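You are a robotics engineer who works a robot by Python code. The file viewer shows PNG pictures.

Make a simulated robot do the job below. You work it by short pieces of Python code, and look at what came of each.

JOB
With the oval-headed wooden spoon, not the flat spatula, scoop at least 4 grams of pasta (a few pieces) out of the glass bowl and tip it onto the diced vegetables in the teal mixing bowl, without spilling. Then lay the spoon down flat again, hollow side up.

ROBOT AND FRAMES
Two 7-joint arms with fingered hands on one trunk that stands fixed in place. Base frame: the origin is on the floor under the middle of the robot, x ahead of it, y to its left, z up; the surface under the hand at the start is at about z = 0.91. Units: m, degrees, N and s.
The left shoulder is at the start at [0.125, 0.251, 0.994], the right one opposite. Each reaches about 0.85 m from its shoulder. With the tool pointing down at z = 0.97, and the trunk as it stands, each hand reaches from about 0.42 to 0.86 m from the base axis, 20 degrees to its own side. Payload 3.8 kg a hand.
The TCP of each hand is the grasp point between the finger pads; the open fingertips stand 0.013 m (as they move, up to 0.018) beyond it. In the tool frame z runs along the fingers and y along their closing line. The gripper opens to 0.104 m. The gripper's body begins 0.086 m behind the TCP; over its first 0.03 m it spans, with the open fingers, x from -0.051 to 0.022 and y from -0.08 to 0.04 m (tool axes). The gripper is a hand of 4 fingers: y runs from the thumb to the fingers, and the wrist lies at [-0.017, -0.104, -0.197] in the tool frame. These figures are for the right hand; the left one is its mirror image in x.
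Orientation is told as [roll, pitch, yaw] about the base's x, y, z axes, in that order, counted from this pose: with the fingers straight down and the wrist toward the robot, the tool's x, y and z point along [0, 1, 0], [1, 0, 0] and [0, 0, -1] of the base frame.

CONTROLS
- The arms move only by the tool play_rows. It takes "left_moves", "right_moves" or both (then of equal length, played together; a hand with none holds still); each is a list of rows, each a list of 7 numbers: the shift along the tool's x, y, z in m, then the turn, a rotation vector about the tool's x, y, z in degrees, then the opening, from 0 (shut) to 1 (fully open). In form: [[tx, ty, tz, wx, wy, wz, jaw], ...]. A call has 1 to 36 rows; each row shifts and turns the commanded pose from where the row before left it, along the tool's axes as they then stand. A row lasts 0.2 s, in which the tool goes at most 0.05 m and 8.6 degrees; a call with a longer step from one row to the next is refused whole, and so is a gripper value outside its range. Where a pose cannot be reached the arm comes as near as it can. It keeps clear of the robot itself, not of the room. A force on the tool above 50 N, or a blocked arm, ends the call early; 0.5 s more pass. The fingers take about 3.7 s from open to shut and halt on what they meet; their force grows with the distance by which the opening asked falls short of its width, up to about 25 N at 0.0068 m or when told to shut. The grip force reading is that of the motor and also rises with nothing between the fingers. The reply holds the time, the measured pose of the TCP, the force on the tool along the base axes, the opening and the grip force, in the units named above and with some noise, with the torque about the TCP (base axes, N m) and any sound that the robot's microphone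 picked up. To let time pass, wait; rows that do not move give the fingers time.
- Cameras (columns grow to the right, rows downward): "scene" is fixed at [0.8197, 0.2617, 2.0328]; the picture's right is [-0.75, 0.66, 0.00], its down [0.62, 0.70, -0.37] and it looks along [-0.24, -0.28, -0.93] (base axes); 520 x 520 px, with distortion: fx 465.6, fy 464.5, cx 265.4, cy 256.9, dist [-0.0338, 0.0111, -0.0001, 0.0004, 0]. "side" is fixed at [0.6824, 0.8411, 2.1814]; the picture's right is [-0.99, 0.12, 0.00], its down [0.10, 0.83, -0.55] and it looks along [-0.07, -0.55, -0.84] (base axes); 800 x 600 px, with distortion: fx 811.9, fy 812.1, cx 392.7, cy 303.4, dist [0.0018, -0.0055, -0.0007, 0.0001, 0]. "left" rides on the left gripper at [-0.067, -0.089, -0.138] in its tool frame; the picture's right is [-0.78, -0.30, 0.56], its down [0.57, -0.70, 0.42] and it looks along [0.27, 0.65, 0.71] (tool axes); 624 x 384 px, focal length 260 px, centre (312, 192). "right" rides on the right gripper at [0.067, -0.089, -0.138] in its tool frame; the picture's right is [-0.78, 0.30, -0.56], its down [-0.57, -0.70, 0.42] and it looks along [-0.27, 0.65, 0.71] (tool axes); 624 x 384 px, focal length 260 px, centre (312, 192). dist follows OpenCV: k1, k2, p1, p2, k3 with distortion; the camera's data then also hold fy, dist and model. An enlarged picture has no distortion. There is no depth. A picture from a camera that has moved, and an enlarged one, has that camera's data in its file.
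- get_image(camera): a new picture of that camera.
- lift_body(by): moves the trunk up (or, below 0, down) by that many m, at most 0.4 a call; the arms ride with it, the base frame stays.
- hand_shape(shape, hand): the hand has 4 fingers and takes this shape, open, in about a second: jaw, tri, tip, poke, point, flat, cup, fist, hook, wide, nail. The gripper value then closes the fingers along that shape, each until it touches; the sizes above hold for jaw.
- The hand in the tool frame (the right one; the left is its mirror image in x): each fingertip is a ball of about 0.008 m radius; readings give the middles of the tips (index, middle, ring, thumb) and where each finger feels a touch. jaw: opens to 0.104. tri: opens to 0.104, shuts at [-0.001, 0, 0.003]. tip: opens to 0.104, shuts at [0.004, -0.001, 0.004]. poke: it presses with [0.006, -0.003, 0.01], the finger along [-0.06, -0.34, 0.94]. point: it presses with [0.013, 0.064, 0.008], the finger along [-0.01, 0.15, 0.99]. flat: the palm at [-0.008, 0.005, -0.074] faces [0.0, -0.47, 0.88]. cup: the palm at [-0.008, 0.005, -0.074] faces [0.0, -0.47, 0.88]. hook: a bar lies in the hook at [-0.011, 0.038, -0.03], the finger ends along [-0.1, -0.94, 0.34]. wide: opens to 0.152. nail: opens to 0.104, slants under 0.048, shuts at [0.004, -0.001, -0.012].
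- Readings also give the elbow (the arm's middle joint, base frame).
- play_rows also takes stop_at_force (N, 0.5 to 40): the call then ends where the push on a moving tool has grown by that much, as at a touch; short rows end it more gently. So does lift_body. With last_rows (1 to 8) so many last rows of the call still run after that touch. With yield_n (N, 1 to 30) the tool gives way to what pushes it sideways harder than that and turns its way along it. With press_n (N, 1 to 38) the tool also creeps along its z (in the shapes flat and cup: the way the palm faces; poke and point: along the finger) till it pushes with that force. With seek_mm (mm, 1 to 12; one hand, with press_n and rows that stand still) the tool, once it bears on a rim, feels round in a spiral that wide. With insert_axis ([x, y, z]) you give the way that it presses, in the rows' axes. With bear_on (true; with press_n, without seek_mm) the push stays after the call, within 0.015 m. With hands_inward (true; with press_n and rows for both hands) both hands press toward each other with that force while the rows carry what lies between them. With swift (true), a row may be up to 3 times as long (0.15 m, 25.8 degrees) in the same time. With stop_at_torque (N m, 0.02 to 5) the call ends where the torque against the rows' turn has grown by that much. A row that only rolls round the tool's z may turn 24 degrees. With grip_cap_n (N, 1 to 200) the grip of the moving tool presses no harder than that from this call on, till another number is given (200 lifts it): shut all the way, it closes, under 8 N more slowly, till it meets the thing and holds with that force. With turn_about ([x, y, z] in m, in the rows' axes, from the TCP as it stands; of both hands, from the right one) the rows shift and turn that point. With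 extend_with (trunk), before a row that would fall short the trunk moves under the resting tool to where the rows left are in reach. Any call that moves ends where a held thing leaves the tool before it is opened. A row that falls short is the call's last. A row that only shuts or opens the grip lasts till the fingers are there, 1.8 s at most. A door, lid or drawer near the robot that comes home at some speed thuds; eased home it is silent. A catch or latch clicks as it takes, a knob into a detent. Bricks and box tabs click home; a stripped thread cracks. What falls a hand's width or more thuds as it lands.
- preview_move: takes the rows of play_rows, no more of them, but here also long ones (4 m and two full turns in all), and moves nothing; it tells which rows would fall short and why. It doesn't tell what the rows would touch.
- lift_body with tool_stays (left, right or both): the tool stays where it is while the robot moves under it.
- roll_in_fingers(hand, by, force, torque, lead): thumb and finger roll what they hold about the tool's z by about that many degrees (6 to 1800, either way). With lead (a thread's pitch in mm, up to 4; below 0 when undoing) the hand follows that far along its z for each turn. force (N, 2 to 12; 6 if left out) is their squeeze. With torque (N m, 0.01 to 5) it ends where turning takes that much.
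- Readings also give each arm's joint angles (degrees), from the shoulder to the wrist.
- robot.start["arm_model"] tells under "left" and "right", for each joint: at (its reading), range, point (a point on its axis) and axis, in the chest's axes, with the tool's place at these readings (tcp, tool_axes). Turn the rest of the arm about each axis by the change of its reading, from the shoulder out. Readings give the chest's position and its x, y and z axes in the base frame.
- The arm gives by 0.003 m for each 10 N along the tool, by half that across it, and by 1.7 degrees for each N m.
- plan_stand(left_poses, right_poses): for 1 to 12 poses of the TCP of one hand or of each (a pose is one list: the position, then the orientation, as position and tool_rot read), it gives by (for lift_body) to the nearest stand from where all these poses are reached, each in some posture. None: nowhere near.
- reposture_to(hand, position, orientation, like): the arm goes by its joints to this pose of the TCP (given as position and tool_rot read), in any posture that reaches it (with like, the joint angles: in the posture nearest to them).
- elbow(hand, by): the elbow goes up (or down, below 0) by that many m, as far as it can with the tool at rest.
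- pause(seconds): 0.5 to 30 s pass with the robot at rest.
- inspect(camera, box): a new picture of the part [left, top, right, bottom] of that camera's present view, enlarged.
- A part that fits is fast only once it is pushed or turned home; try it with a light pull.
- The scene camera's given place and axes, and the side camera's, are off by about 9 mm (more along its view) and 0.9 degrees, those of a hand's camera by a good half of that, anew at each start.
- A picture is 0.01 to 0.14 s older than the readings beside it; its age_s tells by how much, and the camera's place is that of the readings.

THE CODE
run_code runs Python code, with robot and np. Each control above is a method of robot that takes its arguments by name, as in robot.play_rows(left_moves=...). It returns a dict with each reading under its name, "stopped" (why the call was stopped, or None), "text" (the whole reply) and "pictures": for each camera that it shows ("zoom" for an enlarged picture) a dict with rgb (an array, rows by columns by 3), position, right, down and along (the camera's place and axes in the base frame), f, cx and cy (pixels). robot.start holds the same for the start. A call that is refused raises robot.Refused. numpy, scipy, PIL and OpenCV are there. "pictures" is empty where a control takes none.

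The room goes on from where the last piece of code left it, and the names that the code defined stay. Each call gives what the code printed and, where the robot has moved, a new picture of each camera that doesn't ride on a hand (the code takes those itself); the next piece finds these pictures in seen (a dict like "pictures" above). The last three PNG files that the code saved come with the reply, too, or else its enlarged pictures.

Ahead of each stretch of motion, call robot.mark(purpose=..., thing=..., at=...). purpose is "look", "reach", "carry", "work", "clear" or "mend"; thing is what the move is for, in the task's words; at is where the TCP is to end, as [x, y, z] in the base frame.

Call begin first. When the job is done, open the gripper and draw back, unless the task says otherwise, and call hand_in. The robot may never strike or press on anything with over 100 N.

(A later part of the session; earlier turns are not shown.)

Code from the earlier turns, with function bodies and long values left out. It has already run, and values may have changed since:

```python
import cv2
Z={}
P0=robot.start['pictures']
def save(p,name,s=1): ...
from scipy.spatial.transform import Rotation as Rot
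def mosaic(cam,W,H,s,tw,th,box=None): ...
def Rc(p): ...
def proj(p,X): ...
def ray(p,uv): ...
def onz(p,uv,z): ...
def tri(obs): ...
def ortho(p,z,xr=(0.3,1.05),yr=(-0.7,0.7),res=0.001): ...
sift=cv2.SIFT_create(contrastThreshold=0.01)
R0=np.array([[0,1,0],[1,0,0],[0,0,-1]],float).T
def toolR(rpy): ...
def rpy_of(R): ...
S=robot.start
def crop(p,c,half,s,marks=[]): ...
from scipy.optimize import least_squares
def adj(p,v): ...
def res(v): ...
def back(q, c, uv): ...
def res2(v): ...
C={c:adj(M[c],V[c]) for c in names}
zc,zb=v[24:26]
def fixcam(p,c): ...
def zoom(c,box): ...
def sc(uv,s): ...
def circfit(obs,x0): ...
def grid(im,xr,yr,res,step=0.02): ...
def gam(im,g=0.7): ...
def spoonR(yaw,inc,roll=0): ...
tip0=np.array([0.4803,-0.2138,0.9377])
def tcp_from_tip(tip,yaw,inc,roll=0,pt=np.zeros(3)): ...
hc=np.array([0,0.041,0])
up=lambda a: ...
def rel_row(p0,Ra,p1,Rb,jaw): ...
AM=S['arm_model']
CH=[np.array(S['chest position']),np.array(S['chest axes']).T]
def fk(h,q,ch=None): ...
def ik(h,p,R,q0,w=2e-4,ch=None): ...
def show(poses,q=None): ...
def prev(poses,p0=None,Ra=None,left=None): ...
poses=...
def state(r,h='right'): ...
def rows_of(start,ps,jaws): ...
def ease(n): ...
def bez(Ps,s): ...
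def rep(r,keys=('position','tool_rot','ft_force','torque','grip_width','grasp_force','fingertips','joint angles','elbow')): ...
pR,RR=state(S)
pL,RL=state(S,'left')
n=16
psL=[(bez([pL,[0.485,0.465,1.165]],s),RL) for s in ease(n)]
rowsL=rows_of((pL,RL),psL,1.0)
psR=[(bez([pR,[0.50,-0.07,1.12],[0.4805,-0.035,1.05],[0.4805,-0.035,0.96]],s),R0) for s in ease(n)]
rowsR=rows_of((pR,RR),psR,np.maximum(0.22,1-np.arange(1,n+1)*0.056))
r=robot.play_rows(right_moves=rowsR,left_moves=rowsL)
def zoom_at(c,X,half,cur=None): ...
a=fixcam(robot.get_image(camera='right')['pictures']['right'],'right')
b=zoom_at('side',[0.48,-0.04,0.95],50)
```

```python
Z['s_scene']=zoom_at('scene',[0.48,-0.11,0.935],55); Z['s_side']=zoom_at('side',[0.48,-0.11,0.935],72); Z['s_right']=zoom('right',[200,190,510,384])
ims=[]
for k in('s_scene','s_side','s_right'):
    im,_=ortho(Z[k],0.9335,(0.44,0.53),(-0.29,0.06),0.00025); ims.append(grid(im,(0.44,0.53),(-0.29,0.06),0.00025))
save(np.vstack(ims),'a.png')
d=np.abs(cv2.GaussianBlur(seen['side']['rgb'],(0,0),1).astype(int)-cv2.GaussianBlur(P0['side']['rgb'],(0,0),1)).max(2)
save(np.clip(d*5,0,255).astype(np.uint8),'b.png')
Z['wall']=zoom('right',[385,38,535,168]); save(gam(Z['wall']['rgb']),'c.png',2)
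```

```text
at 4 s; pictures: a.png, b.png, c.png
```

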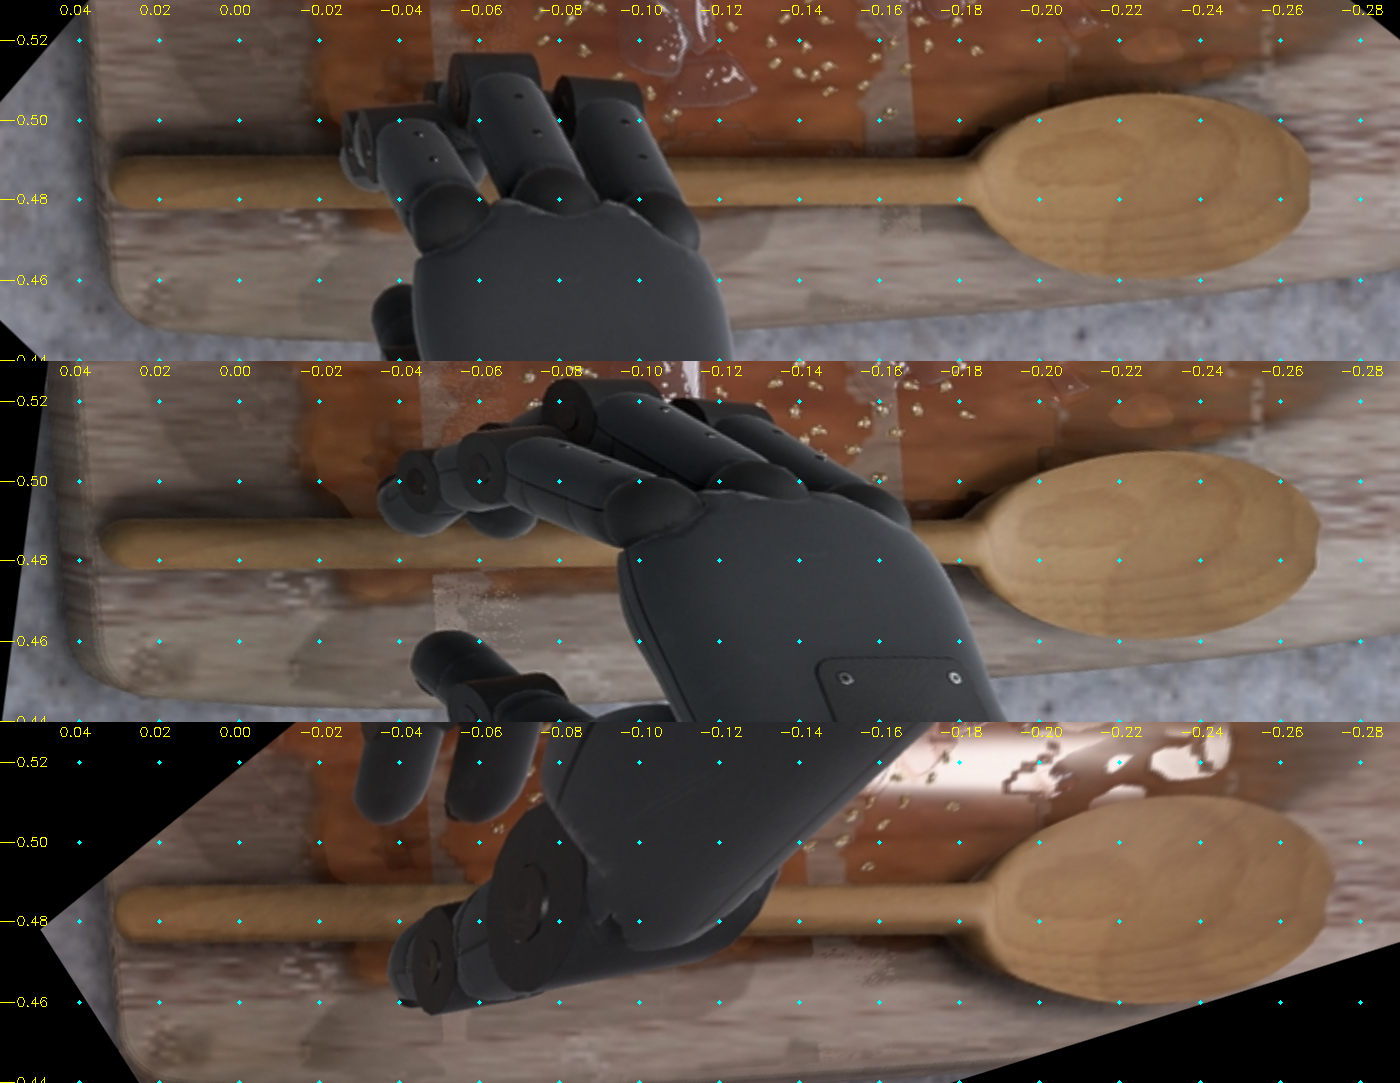

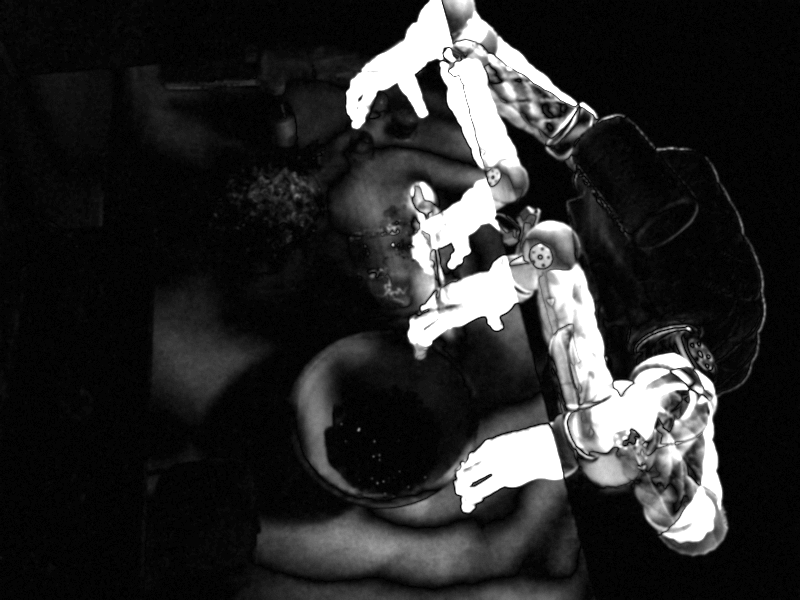

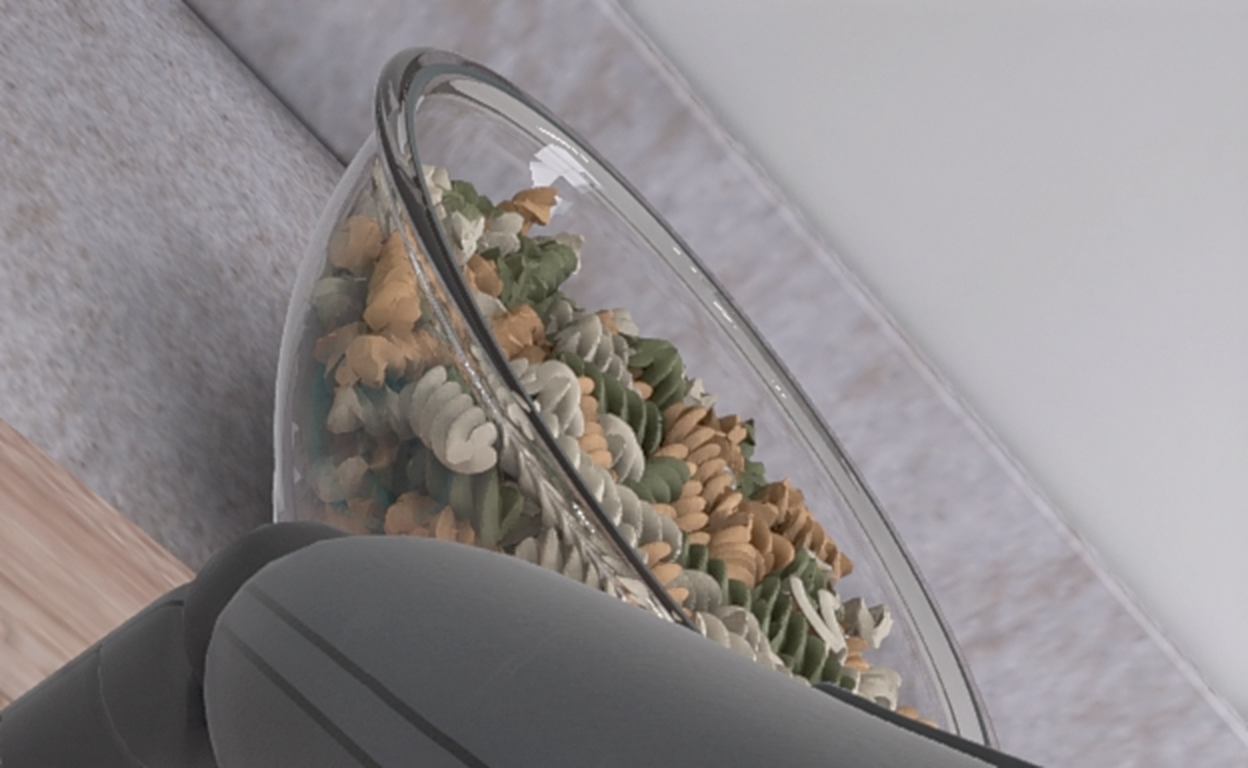

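```python
tip0=np.array([0.4843,-0.2672,0.9377]); G=np.array([0.4846,-0.088,0.9385])
p,R=state(r)
ps=[(bez([p,[0.4846,-0.07,0.9607],[0.4846,-0.088,0.957],[0.4846,-0.088,0.9435]],s),R0) for s in ease(6)]
robot.mark(purpose='reach',thing='oval-headed wooden spoon',at=list(map(float,G)))
r=robot.play_rows(right_moves=rows_of((p,R0),ps,0.22)); rep(r)
p,R=state(r); dx=float(np.clip(0.4846-p[0],-0.002,0.002))
r=robot.play_rows(right_moves=[[0,dx,0.0025,0,0,0,0.22]]+[[0,0,0.001,0,0,0,0.22]]*6,stop_at_force=2.5); rep(r)
a=zoom('right',[200,190,510,384]); save(gam(a['rgb']),'a.png',2)
b=zoom_at('side',[0.484,-0.09,0.94],50); save(gam(b['rgb']),'b.png')
```

```text
rows 6 max step 0.0164 m 0.00 deg
stopped None clock 5.9
clock: 5.9
right_position: [0.4862, -0.0889, 0.943]
right_tool_rot: [0.0, 0.1, 0.0]
right_ft_force: [0.1, -0.2, 0.4]
right_torque: [-0.03, -0.01, 0.0]
right_grip_width: 0.0218
right_grasp_force: 0.1
right_shape: jaw
right_fingertips: [[0.0083, 0.0192, 0.0042], [-0.0108, 0.0189, 0.0031], [-0.0303, 0.0198, 0.0], [0.0003, -0.0203, 0.0032]]
right_joint angles: [136.0, 33.8, -89.0, 127.6, 83.2, -91.3, 93.7]
right_elbow: [0.3723, -0.4024, 1.1346]
right joints allow a turn about the tool's z of: [130.0, -240.0]
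trunk travel left (down, up): [-0.149, 0.607]
chest position: [0.1111, 0.0013, 0.9976]
stopped stopped in row 7 (right hand): the force on the tool changed by as much as was asked; the commanded pose now lies on the row's line, as far along as the tool got clock 8.1
clock: 8.1
right_position: [0.4849, -0.0872, 0.9389]
right_tool_rot: [0.0, 0.0, 0.0]
right_ft_force: [-0.6, -0.5, 1.2]
right_torque: [-0.04, -0.05, -0.03]
right_grip_width: 0.0216
right_grasp_force: 0.1
right_shape: jaw
right_fingertips: [[0.0083, 0.0192, 0.0042], [-0.0103, 0.0193, 0.0044], [-0.0303, 0.0198, 0.0], [0.0003, -0.0203, 0.0032]]
right_touch: [-, [-0.012, 0.0336, 0.0027], -, -]
right_joint angles: [135.4, 33.6, -89.4, 128.5, 82.3, -91.2, 94.7]
right_elbow: [0.3745, -0.4057, 1.1319]
right joints allow a turn about the tool's z of: [130.0, -240.0]
trunk travel left (down, up): [-0.149, 0.607]
chest position: [0.1109, 0.0013, 0.9976]
stopped in row 7 (right hand): the force on the tool changed by as much as was asked; the commanded pose now lies on the row's line, as far along as the tool got
at 9 s; pictures: scene, side, a.png, b.png
```

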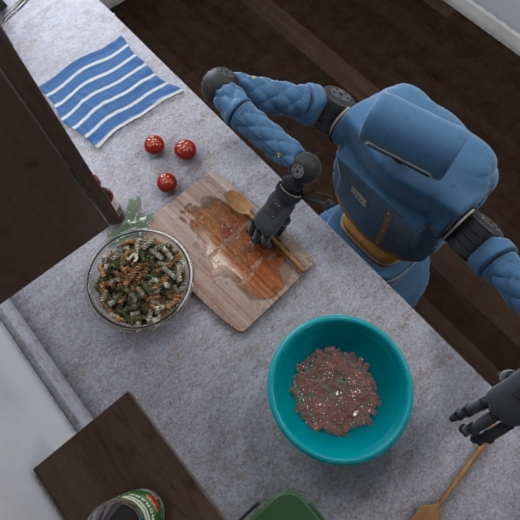

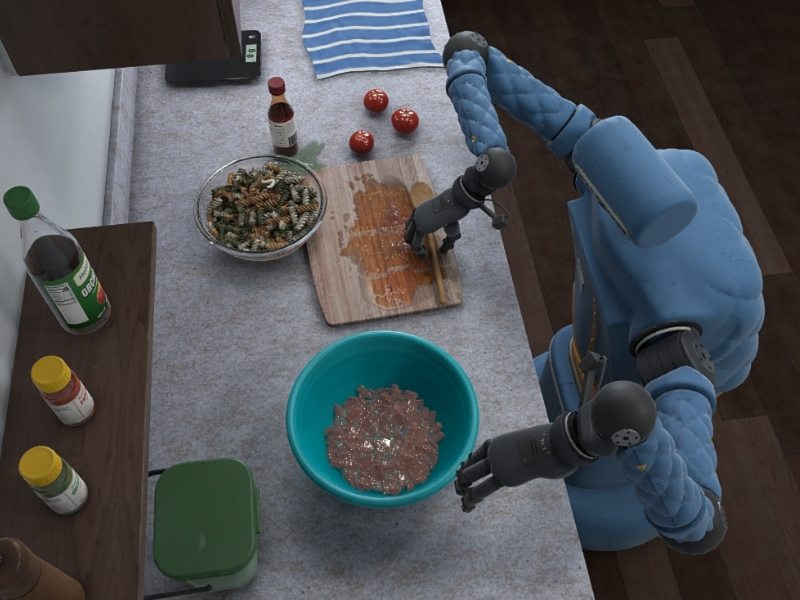

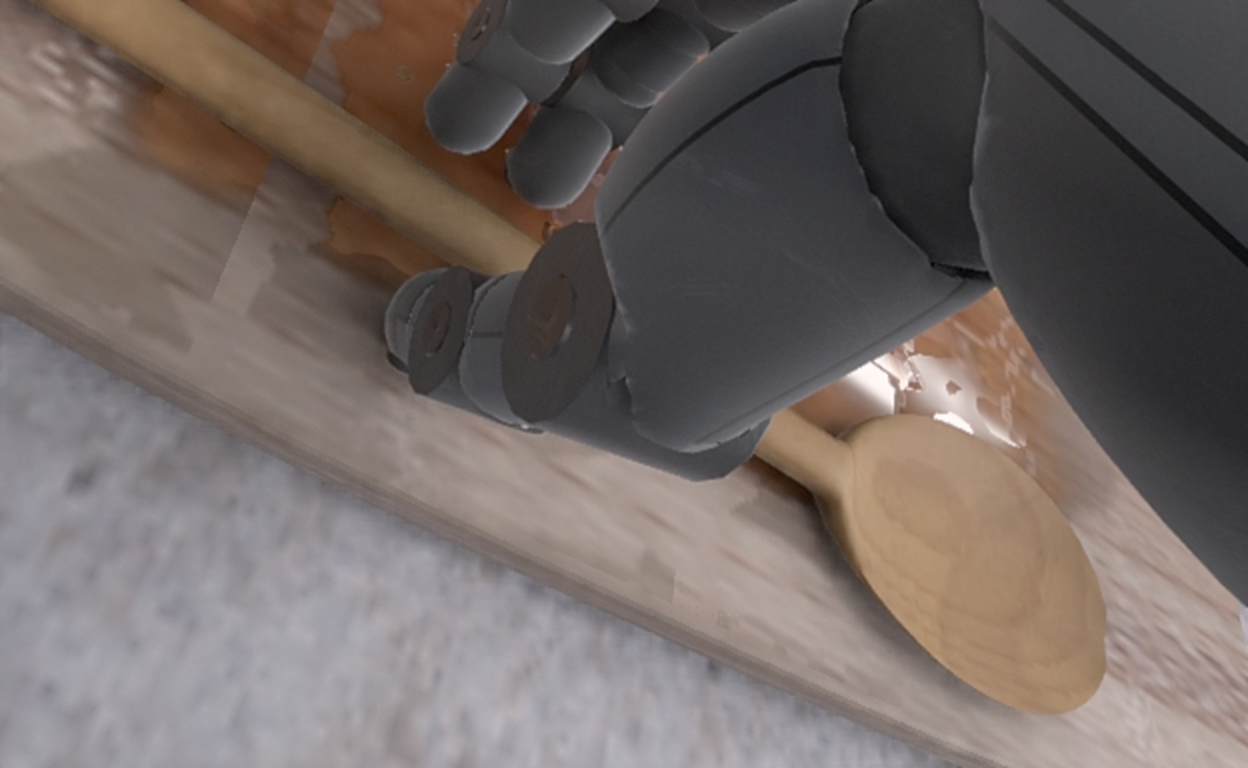

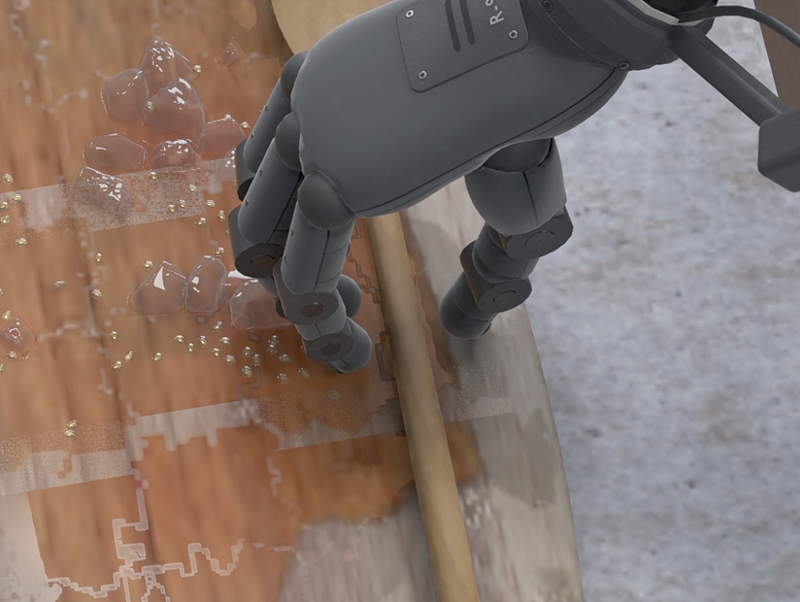

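```python
r=robot.play_rows(right_moves=[[0,0,0.0003,0,0,0,0.15],[0,0,0.0007,0,0,0,0.1],[0,0,0,0,0,0,0],[0,0,0,0,0,0,0],[0,0,0,0,0,0,0]]); rep(r)
Z['g0']=a=zoom('right',[200,190,510,384]); save(gam(a['rgb']),'a.png',2); rg0=r
b=zoom_at('side',[0.484,-0.12,0.94],72); save(gam(b['rgb']),'b.png')
```

```text
stopped None clock 12.9
clock: 12.9
right_position: [0.4849, -0.0871, 0.9398]
right_tool_rot: [0.1, -0.1, 0.0]
right_ft_force: [0.8, 0.6, 10.0]
right_mean force: [0.46, -0.49, 8.36]
right_torque: [0.03, 0.0, 0.06]
right_grip_width: 0.0099
right_grasp_force: 5.4
right_shape: jaw
right_fingertips: [[0.008, 0.0104, 0.0029], [-0.0117, 0.0132, 0.0035], [-0.0303, 0.0085, 0.0007], [0.0008, -0.0075, 0.0009]]
right_touch: [[0.009, 0.0045, 0.0071], -, [-0.0303, 0.0024, 0.0052], [0.001, -0.0043, 0.0058]]
right_joint angles: [135.5, 33.7, -89.1, 128.3, 82.4, -91.2, 94.5]
right_elbow: [0.3713, -0.4067, 1.1335]
right joints allow a turn about the tool's z of: [130.0, -240.0]
trunk travel left (down, up): [-0.149, 0.607]
chest position: [0.1104, 0.0014, 0.9978]
at 13 s; pictures: scene, side, a.png, b.png
```

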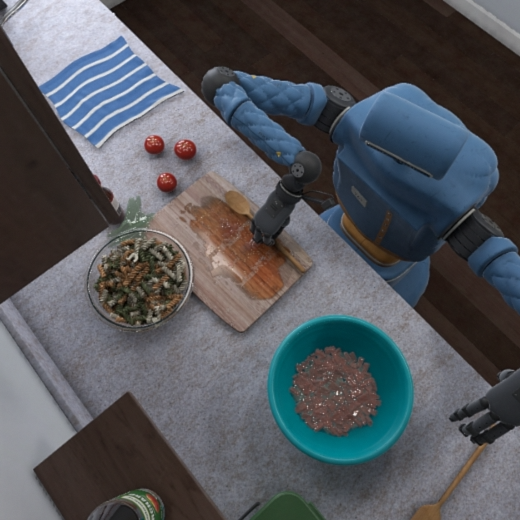

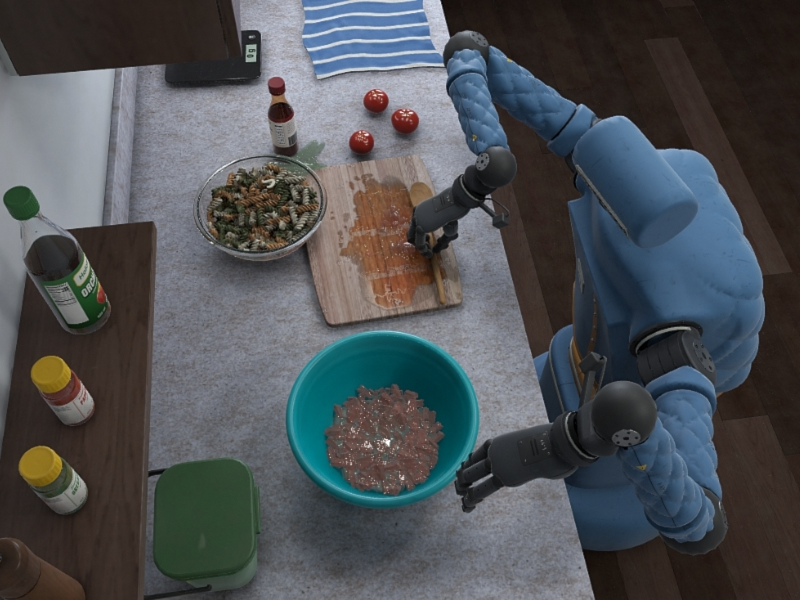

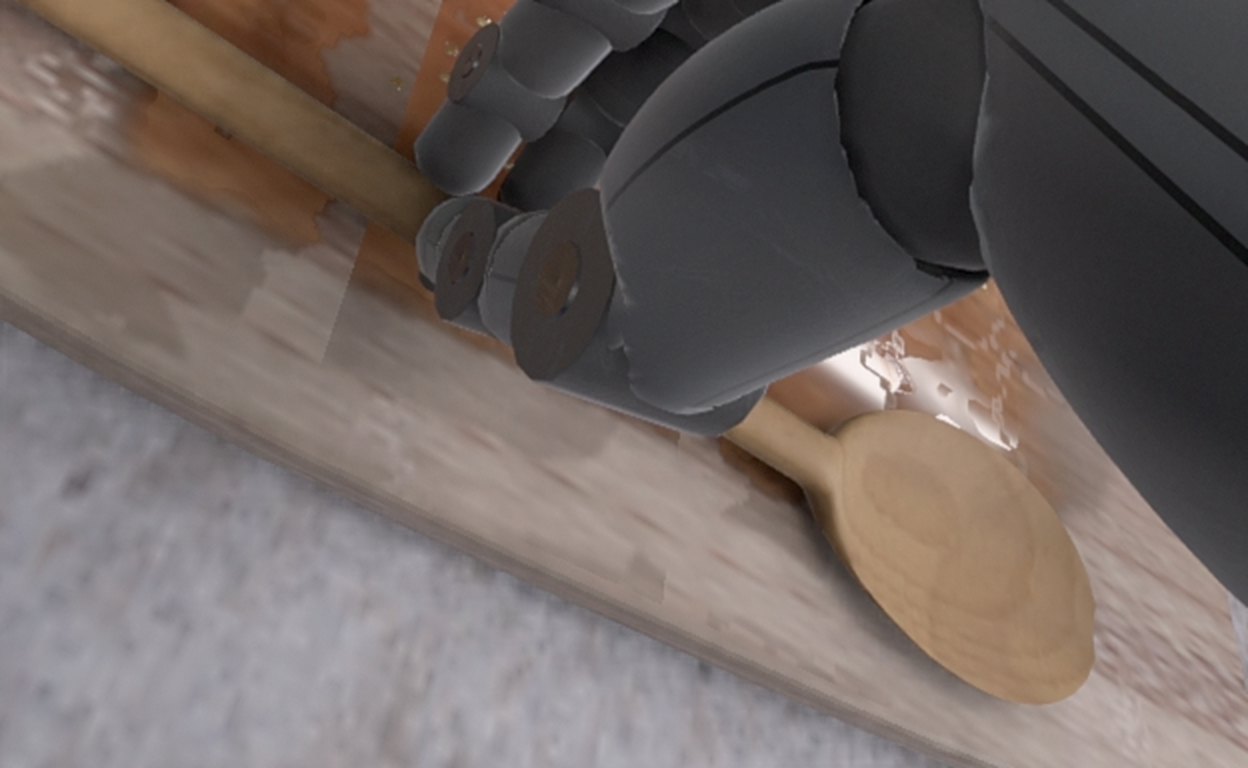

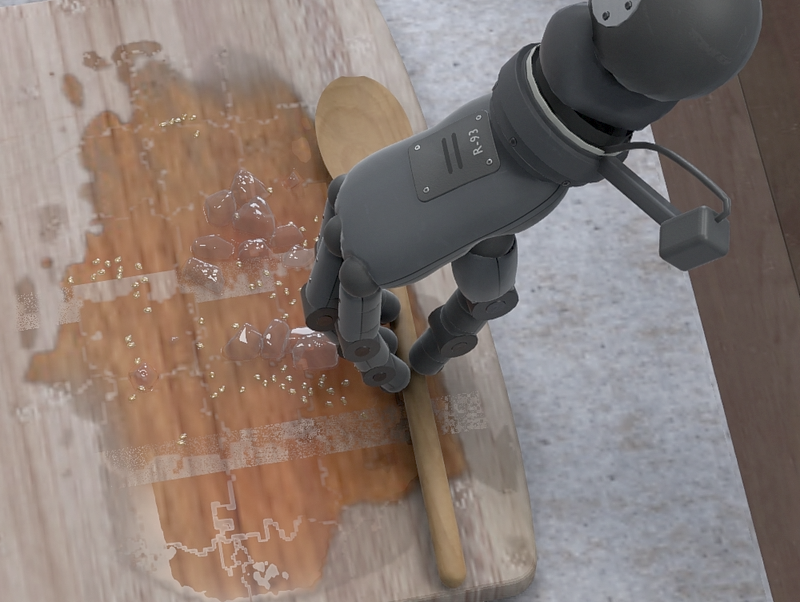

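```python
xr,yr=(0.46,0.56),(-0.22,-0.02)
save(np.vstack([grid(gam(ortho(Z[k],0.928,xr,yr,0.0002)[0]),xr,yr,0.0002,0.01) for k in('spoon_scene','spoon_side','spoon_right')]),'a.png')
```

```text
at 13 s; pictures: a.png
```

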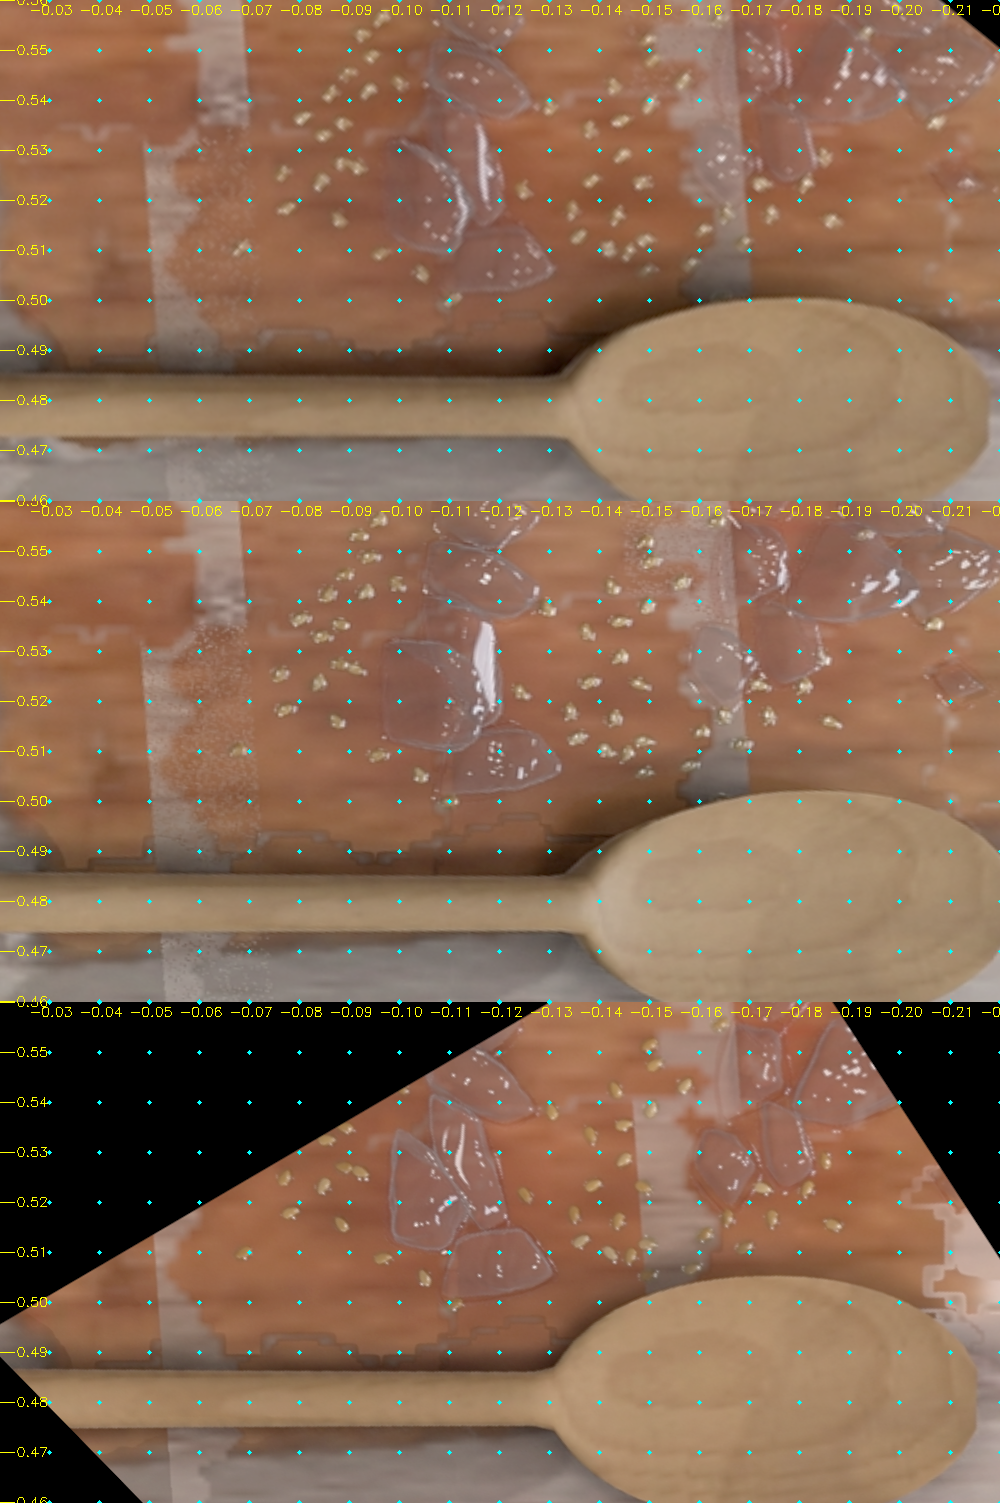

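```python
RG=toolR([3,-1.5,0])
robot.mark(purpose='mend',thing='oval-headed wooden spoon',at=[0.4848,-0.0575,0.936])
pc=np.array([0.4849,-0.0871,0.938])
ps=[(pc+[0,0,0.001*(i+1)],R0) for i in range(4)]
p1=ps[-1][0]
for s in ease(4): ps.append((bez([p1,[0.4848,-0.0575,0.9415]],s),toolR(np.array([3,-1.5,0])*s)))
r=robot.play_rows(right_moves=rows_of((pc,R0),ps,0.2)); rep(r)
p,R=state(r)
d=RG.T@np.array([0,0,-0.001])
r=robot.play_rows(right_moves=[[*map(float,d*2),0,0,0,0.2]]+[[*map(float,d),0,0,0,0.2]]*7,stop_at_force=5); rep(r)
a=zoom('right',[200,190,510,384]); save(gam(a['rgb']),'a.png',2)
b=zoom_at('side',[0.484,-0.06,0.94],50); save(gam(b['rgb']),'b.png')
```

```text
rows 8 max step 0.0102 m 1.15 deg
stopped None clock 14.9
clock: 14.9
right_position: [0.485, -0.0585, 0.9401]
right_tool_rot: [2.7, -1.4, -0.1]
right_ft_force: [0.5, -1.1, 0.5]
right_torque: [0.03, 0.01, 0.03]
right_grip_width: 0.0221
right_grasp_force: 0.1
right_shape: jaw
right_fingertips: [[0.0079, 0.0184, 0.0046], [-0.0114, 0.0175, 0.0034], [-0.0313, 0.0188, -0.0002], [0.0001, -0.0195, 0.0017]]
right_joint angles: [134.6, 29.6, -88.5, 127.4, 80.3, -90.4, 99.2]
right_elbow: [0.3836, -0.3846, 1.1329]
right joints allow a turn about the tool's z of: [130.0, -240.0]
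trunk travel left (down, up): [-0.149, 0.607]
chest position: [0.111, 0.0014, 0.9976]
stopped stopped in row 5 (right hand): the force on the tool changed by as much as was asked; the commanded pose now lies on the row's line, as far along as the tool got clock 16.5
clock: 16.5
right_position: [0.4847, -0.0584, 0.9376]
right_tool_rot: [2.8, -1.3, 0.0]
right_ft_force: [-1.1, -1.1, 2.8]
right_torque: [0.0, 0.08, 0.02]
right_grip_width: 0.0189
right_grasp_force: 0.0
right_shape: jaw
right_fingertips: [[0.0079, 0.0184, 0.0046], [-0.0114, 0.0175, 0.0034], [-0.0313, 0.0188, -0.0002], [0.0004, -0.0191, 0.0039]]
right_touch: [-, -, -, [0.0042, -0.0236, 0.0134]]
right_joint angles: [134.3, 29.7, -88.5, 127.5, 80.1, -90.4, 99.3]
right_elbow: [0.3822, -0.3834, 1.1335]
right joints allow a turn about the tool's z of: [130.0, -240.0]
trunk travel left (down, up): [-0.149, 0.607]
chest position: [0.1108, 0.0014, 0.9977]
stopped in row 5 (right hand): the force on the tool changed by as much as was asked; the commanded pose now lies on the row's line, as far along as the tool got
at 17 s; pictures: scene, side, a.png, b.png
```

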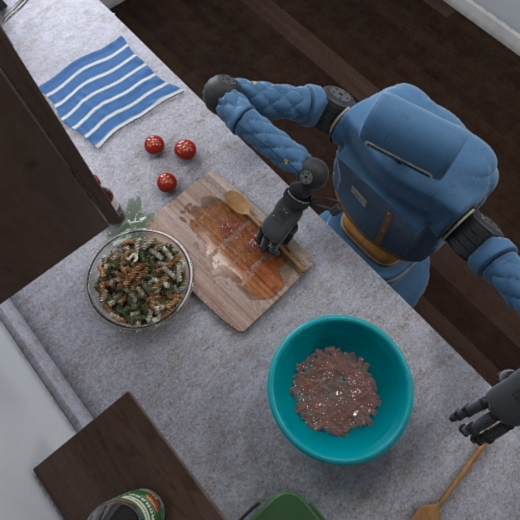

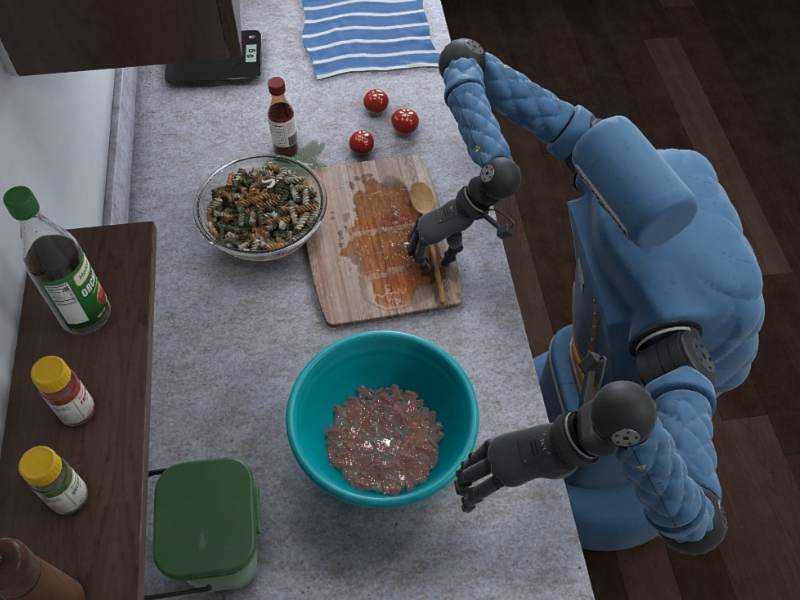

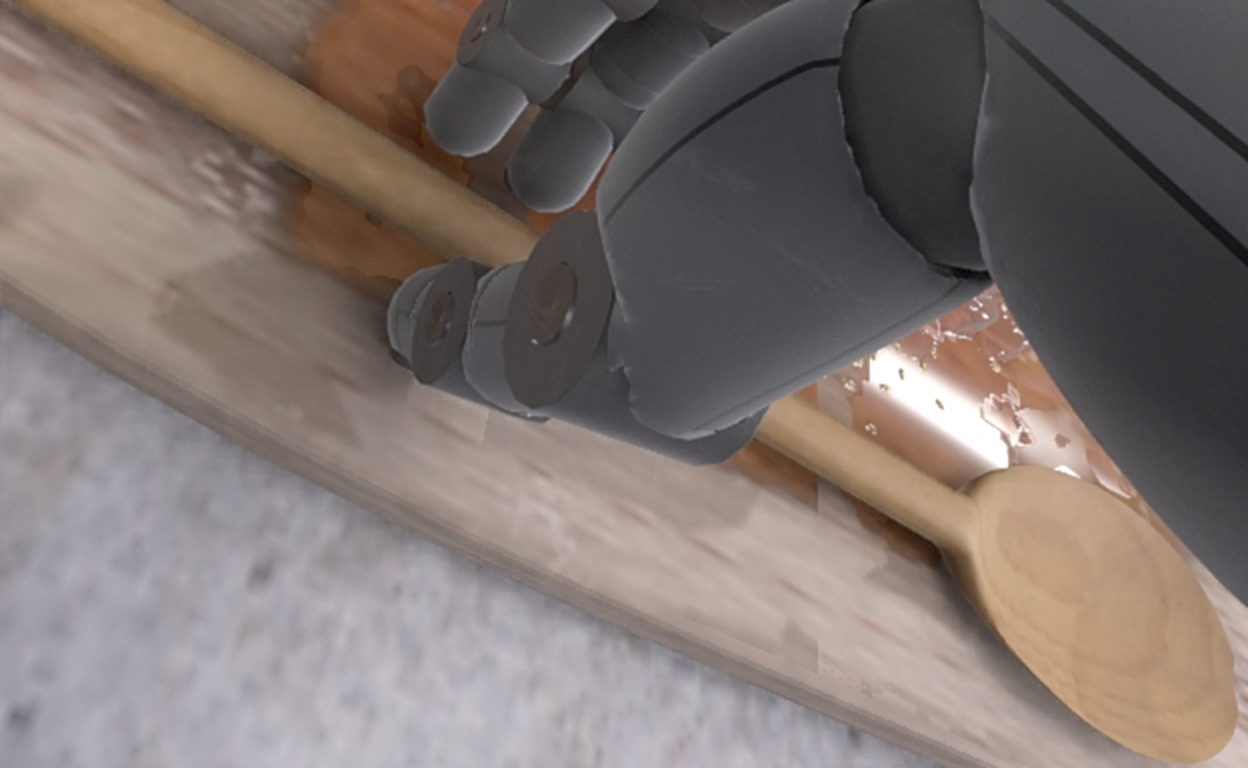

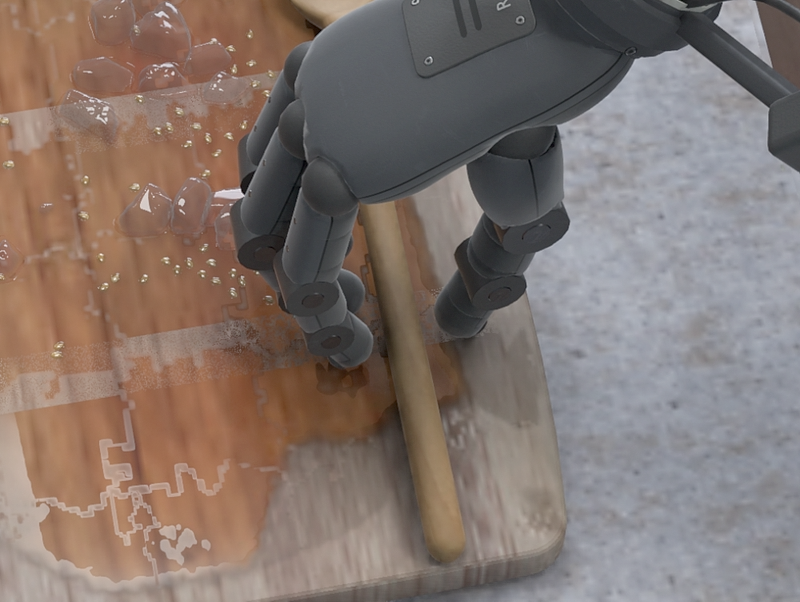

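```python
Z['g1']=a; Z['g1s']=b
def refine(p,ref='scene',xr=(0.36,0.78),yr=(-0.3,0.2),res=0.0007,verbose=True):
    z=0.92
    def feats(q):
        im,_=ortho(q,z,xr,yr,res); g=cv2.createCLAHE(3,(8,8)).apply(cv2.GaussianBlur(cv2.cvtColor(im,cv2.COLOR_RGB2GRAY),(0,0),1.0))
        return sift.detectAndCompute(g,None)
    ka,da=feats(C[ref]); kb,db=feats(p)
    good=[m for m,n in cv2.BFMatcher().knnMatch(da,db,k=2) if m.distance<0.72*n.distance]
    pa=np.array([ka[m.queryIdx].pt for m in good]); pb=np.array([kb[m.trainIdx].pt for m in good])
    ok=np.linalg.norm(pa-pb,axis=1)<35; pa,pb=pa[ok],pb[ok]
    W=lambda pt: np.c_[xr[1]-pt[:,1]*res,yr[1]-pt[:,0]*res,np.full(len(pt),z)]
    ua,ub=proj(C[ref],W(pa)),proj(p,W(pb)); X=W(pa)
    onb=(X[:,0]>0.452)&(X[:,0]<0.71)&(X[:,1]<0.025); onc=(X[:,0]<0.43)|(X[:,1]>0.06)
    Xs=np.vstack([onz(C[ref],ua[onb],zb),onz(C[ref],ua[onc],zc)]); us=np.vstack([ub[onb],ub[onc]])
    def f(v):
        q=adj(p,v); return np.r_[np.cross(Xs-q['position'],ray(q,us)).ravel()/0.0003,v[:3]/0.005,v[3:]/0.01]
    s=least_squares(f,np.zeros(6),loss='soft_l1',x_scale=0.001); s=least_squares(f,s.x,loss='cauchy',x_scale=0.001)
    if verbose: print('n',onb.sum(),onc.sum(),'shift',s.x[:3]*1000,np.degrees(s.x[3:]),'med',np.median(np.abs(s.fun)))
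    return s.x
full=zoom('right',[10,6,614,378]); v1=refine(full); v1b=refine(Z['g1']); v0_=refine(Z['g0'])
g0s=zoom_at('side',[0.484,-0.12,0.94],72)
print('closed idx',tri([(adj(Z['g0'],v0_),sc((458,155),2)),(g0s,(395,377))]),'thumb',tri([(adj(Z['g0'],v0_),sc((457,240),2)),(g0s,(425,360))]))
print('now idx',tri([(adj(Z['g1'],v1),sc((465,118),2)),(Z['g1s'],(351,349))]),'thumb',tri([(adj(Z['g1'],v1),sc((430,315),2)),(Z['g1s'],(457,314))]))
print('mid',tri([(adj(Z['g1'],v1),sc((550,172),2)),(Z['g1s'],(345,294))]))
p,R=state(r); print(p+np.array(r['right_fingertips'])@R.T)
save(gam(zoom('right',[285,205,375,300])['rgb'],0.5),'a.png',2)
save(gam(zoom_at('scene',[0.484,-0.06,0.94],40)['rgb'],0.5),'b.png',2)
```

```text
n 110 634 shift [-0.3048 -0.8032  0.4165] [-0.0081 -0.0564  0.1262] med 0.21936076299707472
n 2 24 shift [-0.193  -0.5061  1.2085] [-0.0232  0.0445  0.1864] med 0.1836976877760017
n 4 15 shift [1.376  1.3864 1.0275] [-0.0822  0.0934  0.0899] med 0.15504975776845417
closed idx (array([ 0.4946, -0.0794,  0.9395]), [0.4, 0.4]) thumb (array([ 0.4794, -0.0848,  0.9413]), [0.5, 0.5])
now idx (array([ 0.5033, -0.0491,  0.9353]), [0.9, 0.9]) thumb (array([ 0.467 , -0.057 ,  0.9345]), [0.8, 0.8])
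mid (array([ 0.5021, -0.0684,  0.9376]), [0.3, 0.3])
[[ 0.5032 -0.0503  0.9338]
 [ 0.5023 -0.0696  0.934 ]
 [ 0.5035 -0.0897  0.9367]
 [ 0.4657 -0.0578  0.9333]]
at 17 s; pictures: a.png, b.png
```

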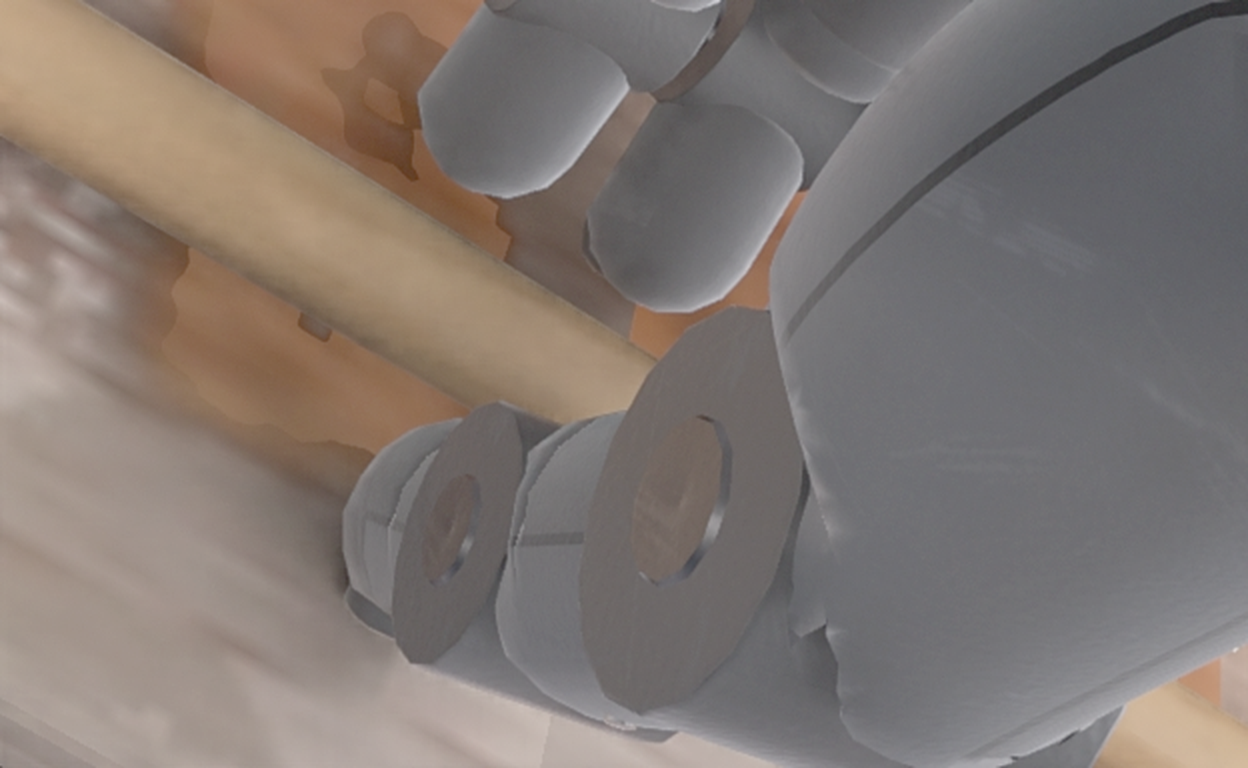

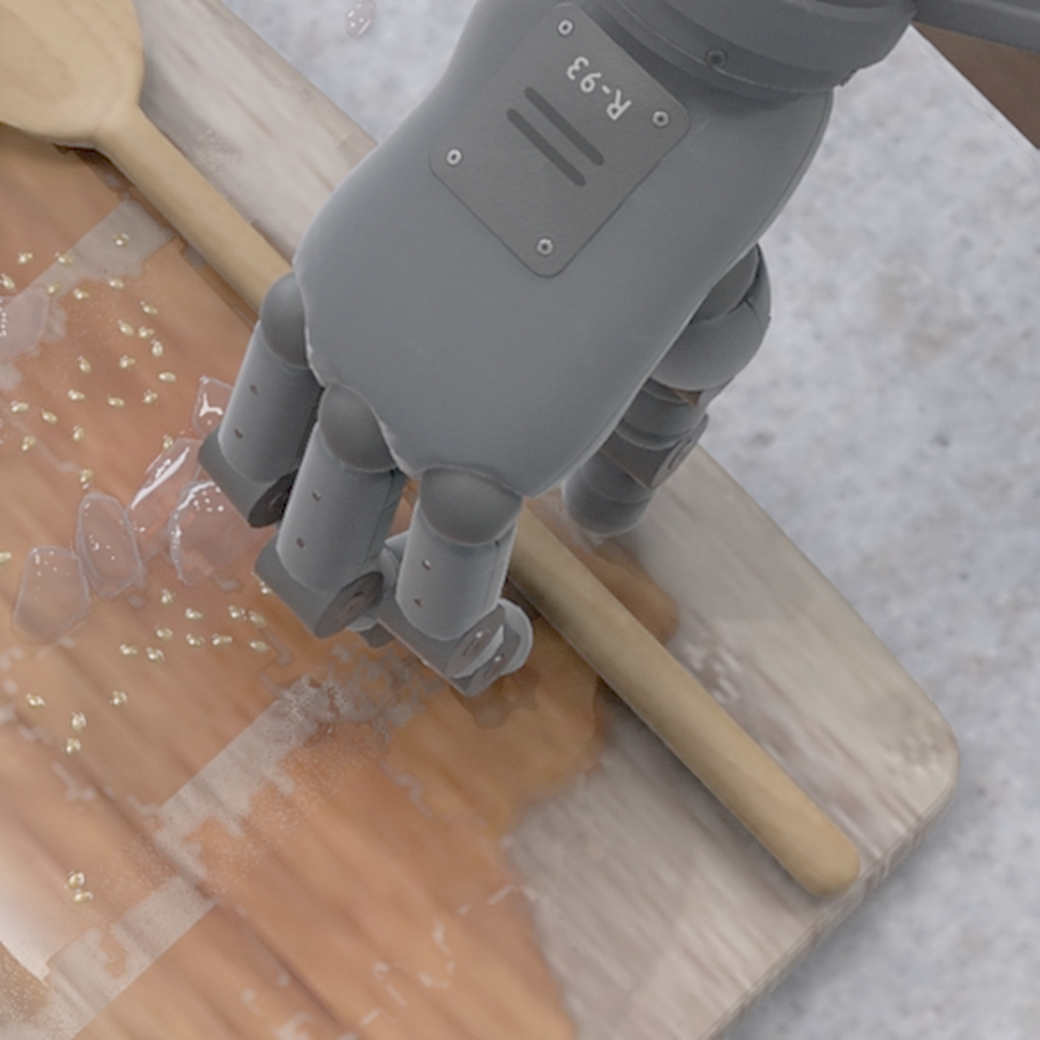

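```python
d=RG.T@np.array([0,0,-0.001])
robot.mark(purpose='reach',thing='oval-headed wooden spoon',at=[0.4848,-0.058,0.936])
rows=[[*map(float,d*0.5),0,0,0,0.15],[*map(float,d*1.0),0,0,0,0.14],[*map(float,d*1.0),0,0,0,0.14],[0,0,0,0,0,0,0.14],[0,0,0,0,0,0,0]]
r=robot.play_rows(right_moves=rows,grip_cap_n=12); rep(r)
Z['g2']=zoom('right',[200,190,510,384]); save(gam(Z['g2']['rgb']),'a.png',2)
Z['g2s']=zoom_at('side',[0.484,-0.06,0.94],50); save(gam(Z['g2s']['rgb']),'b.png')
Z['g2z']=zoom('right',[285,205,375,300]); save(gam(Z['g2z']['rgb'],0.5),'c.png',2)
```

```text
stopped None clock 18.5
clock: 18.5
right_position: [0.4853, -0.0579, 0.9363]
right_tool_rot: [2.7, -1.6, 0.0]
right_ft_force: [1.0, -0.1, 5.0]
right_mean force: [0.36, 0.41, 4.62]
right_torque: [0.0, 0.0, 0.02]
right_grip_width: 0.014
right_grasp_force: 11.8
right_shape: jaw
right_fingertips: [[0.0075, 0.013, 0.0026], [-0.0112, 0.0133, 0.0034], [-0.0312, 0.0146, 0.0002], [0.0002, -0.0089, 0.0008]]
right_touch: [[0.0078, 0.0077, 0.0044], [-0.0112, 0.0078, 0.0038], [-0.0313, 0.0073, 0.0014], [-0.0002, -0.0038, 0.0044]]
right_joint angles: [134.1, 29.7, -88.7, 127.9, 79.6, -90.3, 99.6]
right_elbow: [0.3859, -0.387, 1.1329]
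right joints allow a turn about the tool's z of: [130.0, -240.0]
trunk travel left (down, up): [-0.149, 0.607]
chest position: [0.1107, 0.0015, 0.9977]
at 19 s; pictures: scene, side, a.png, b.png, c.png
```

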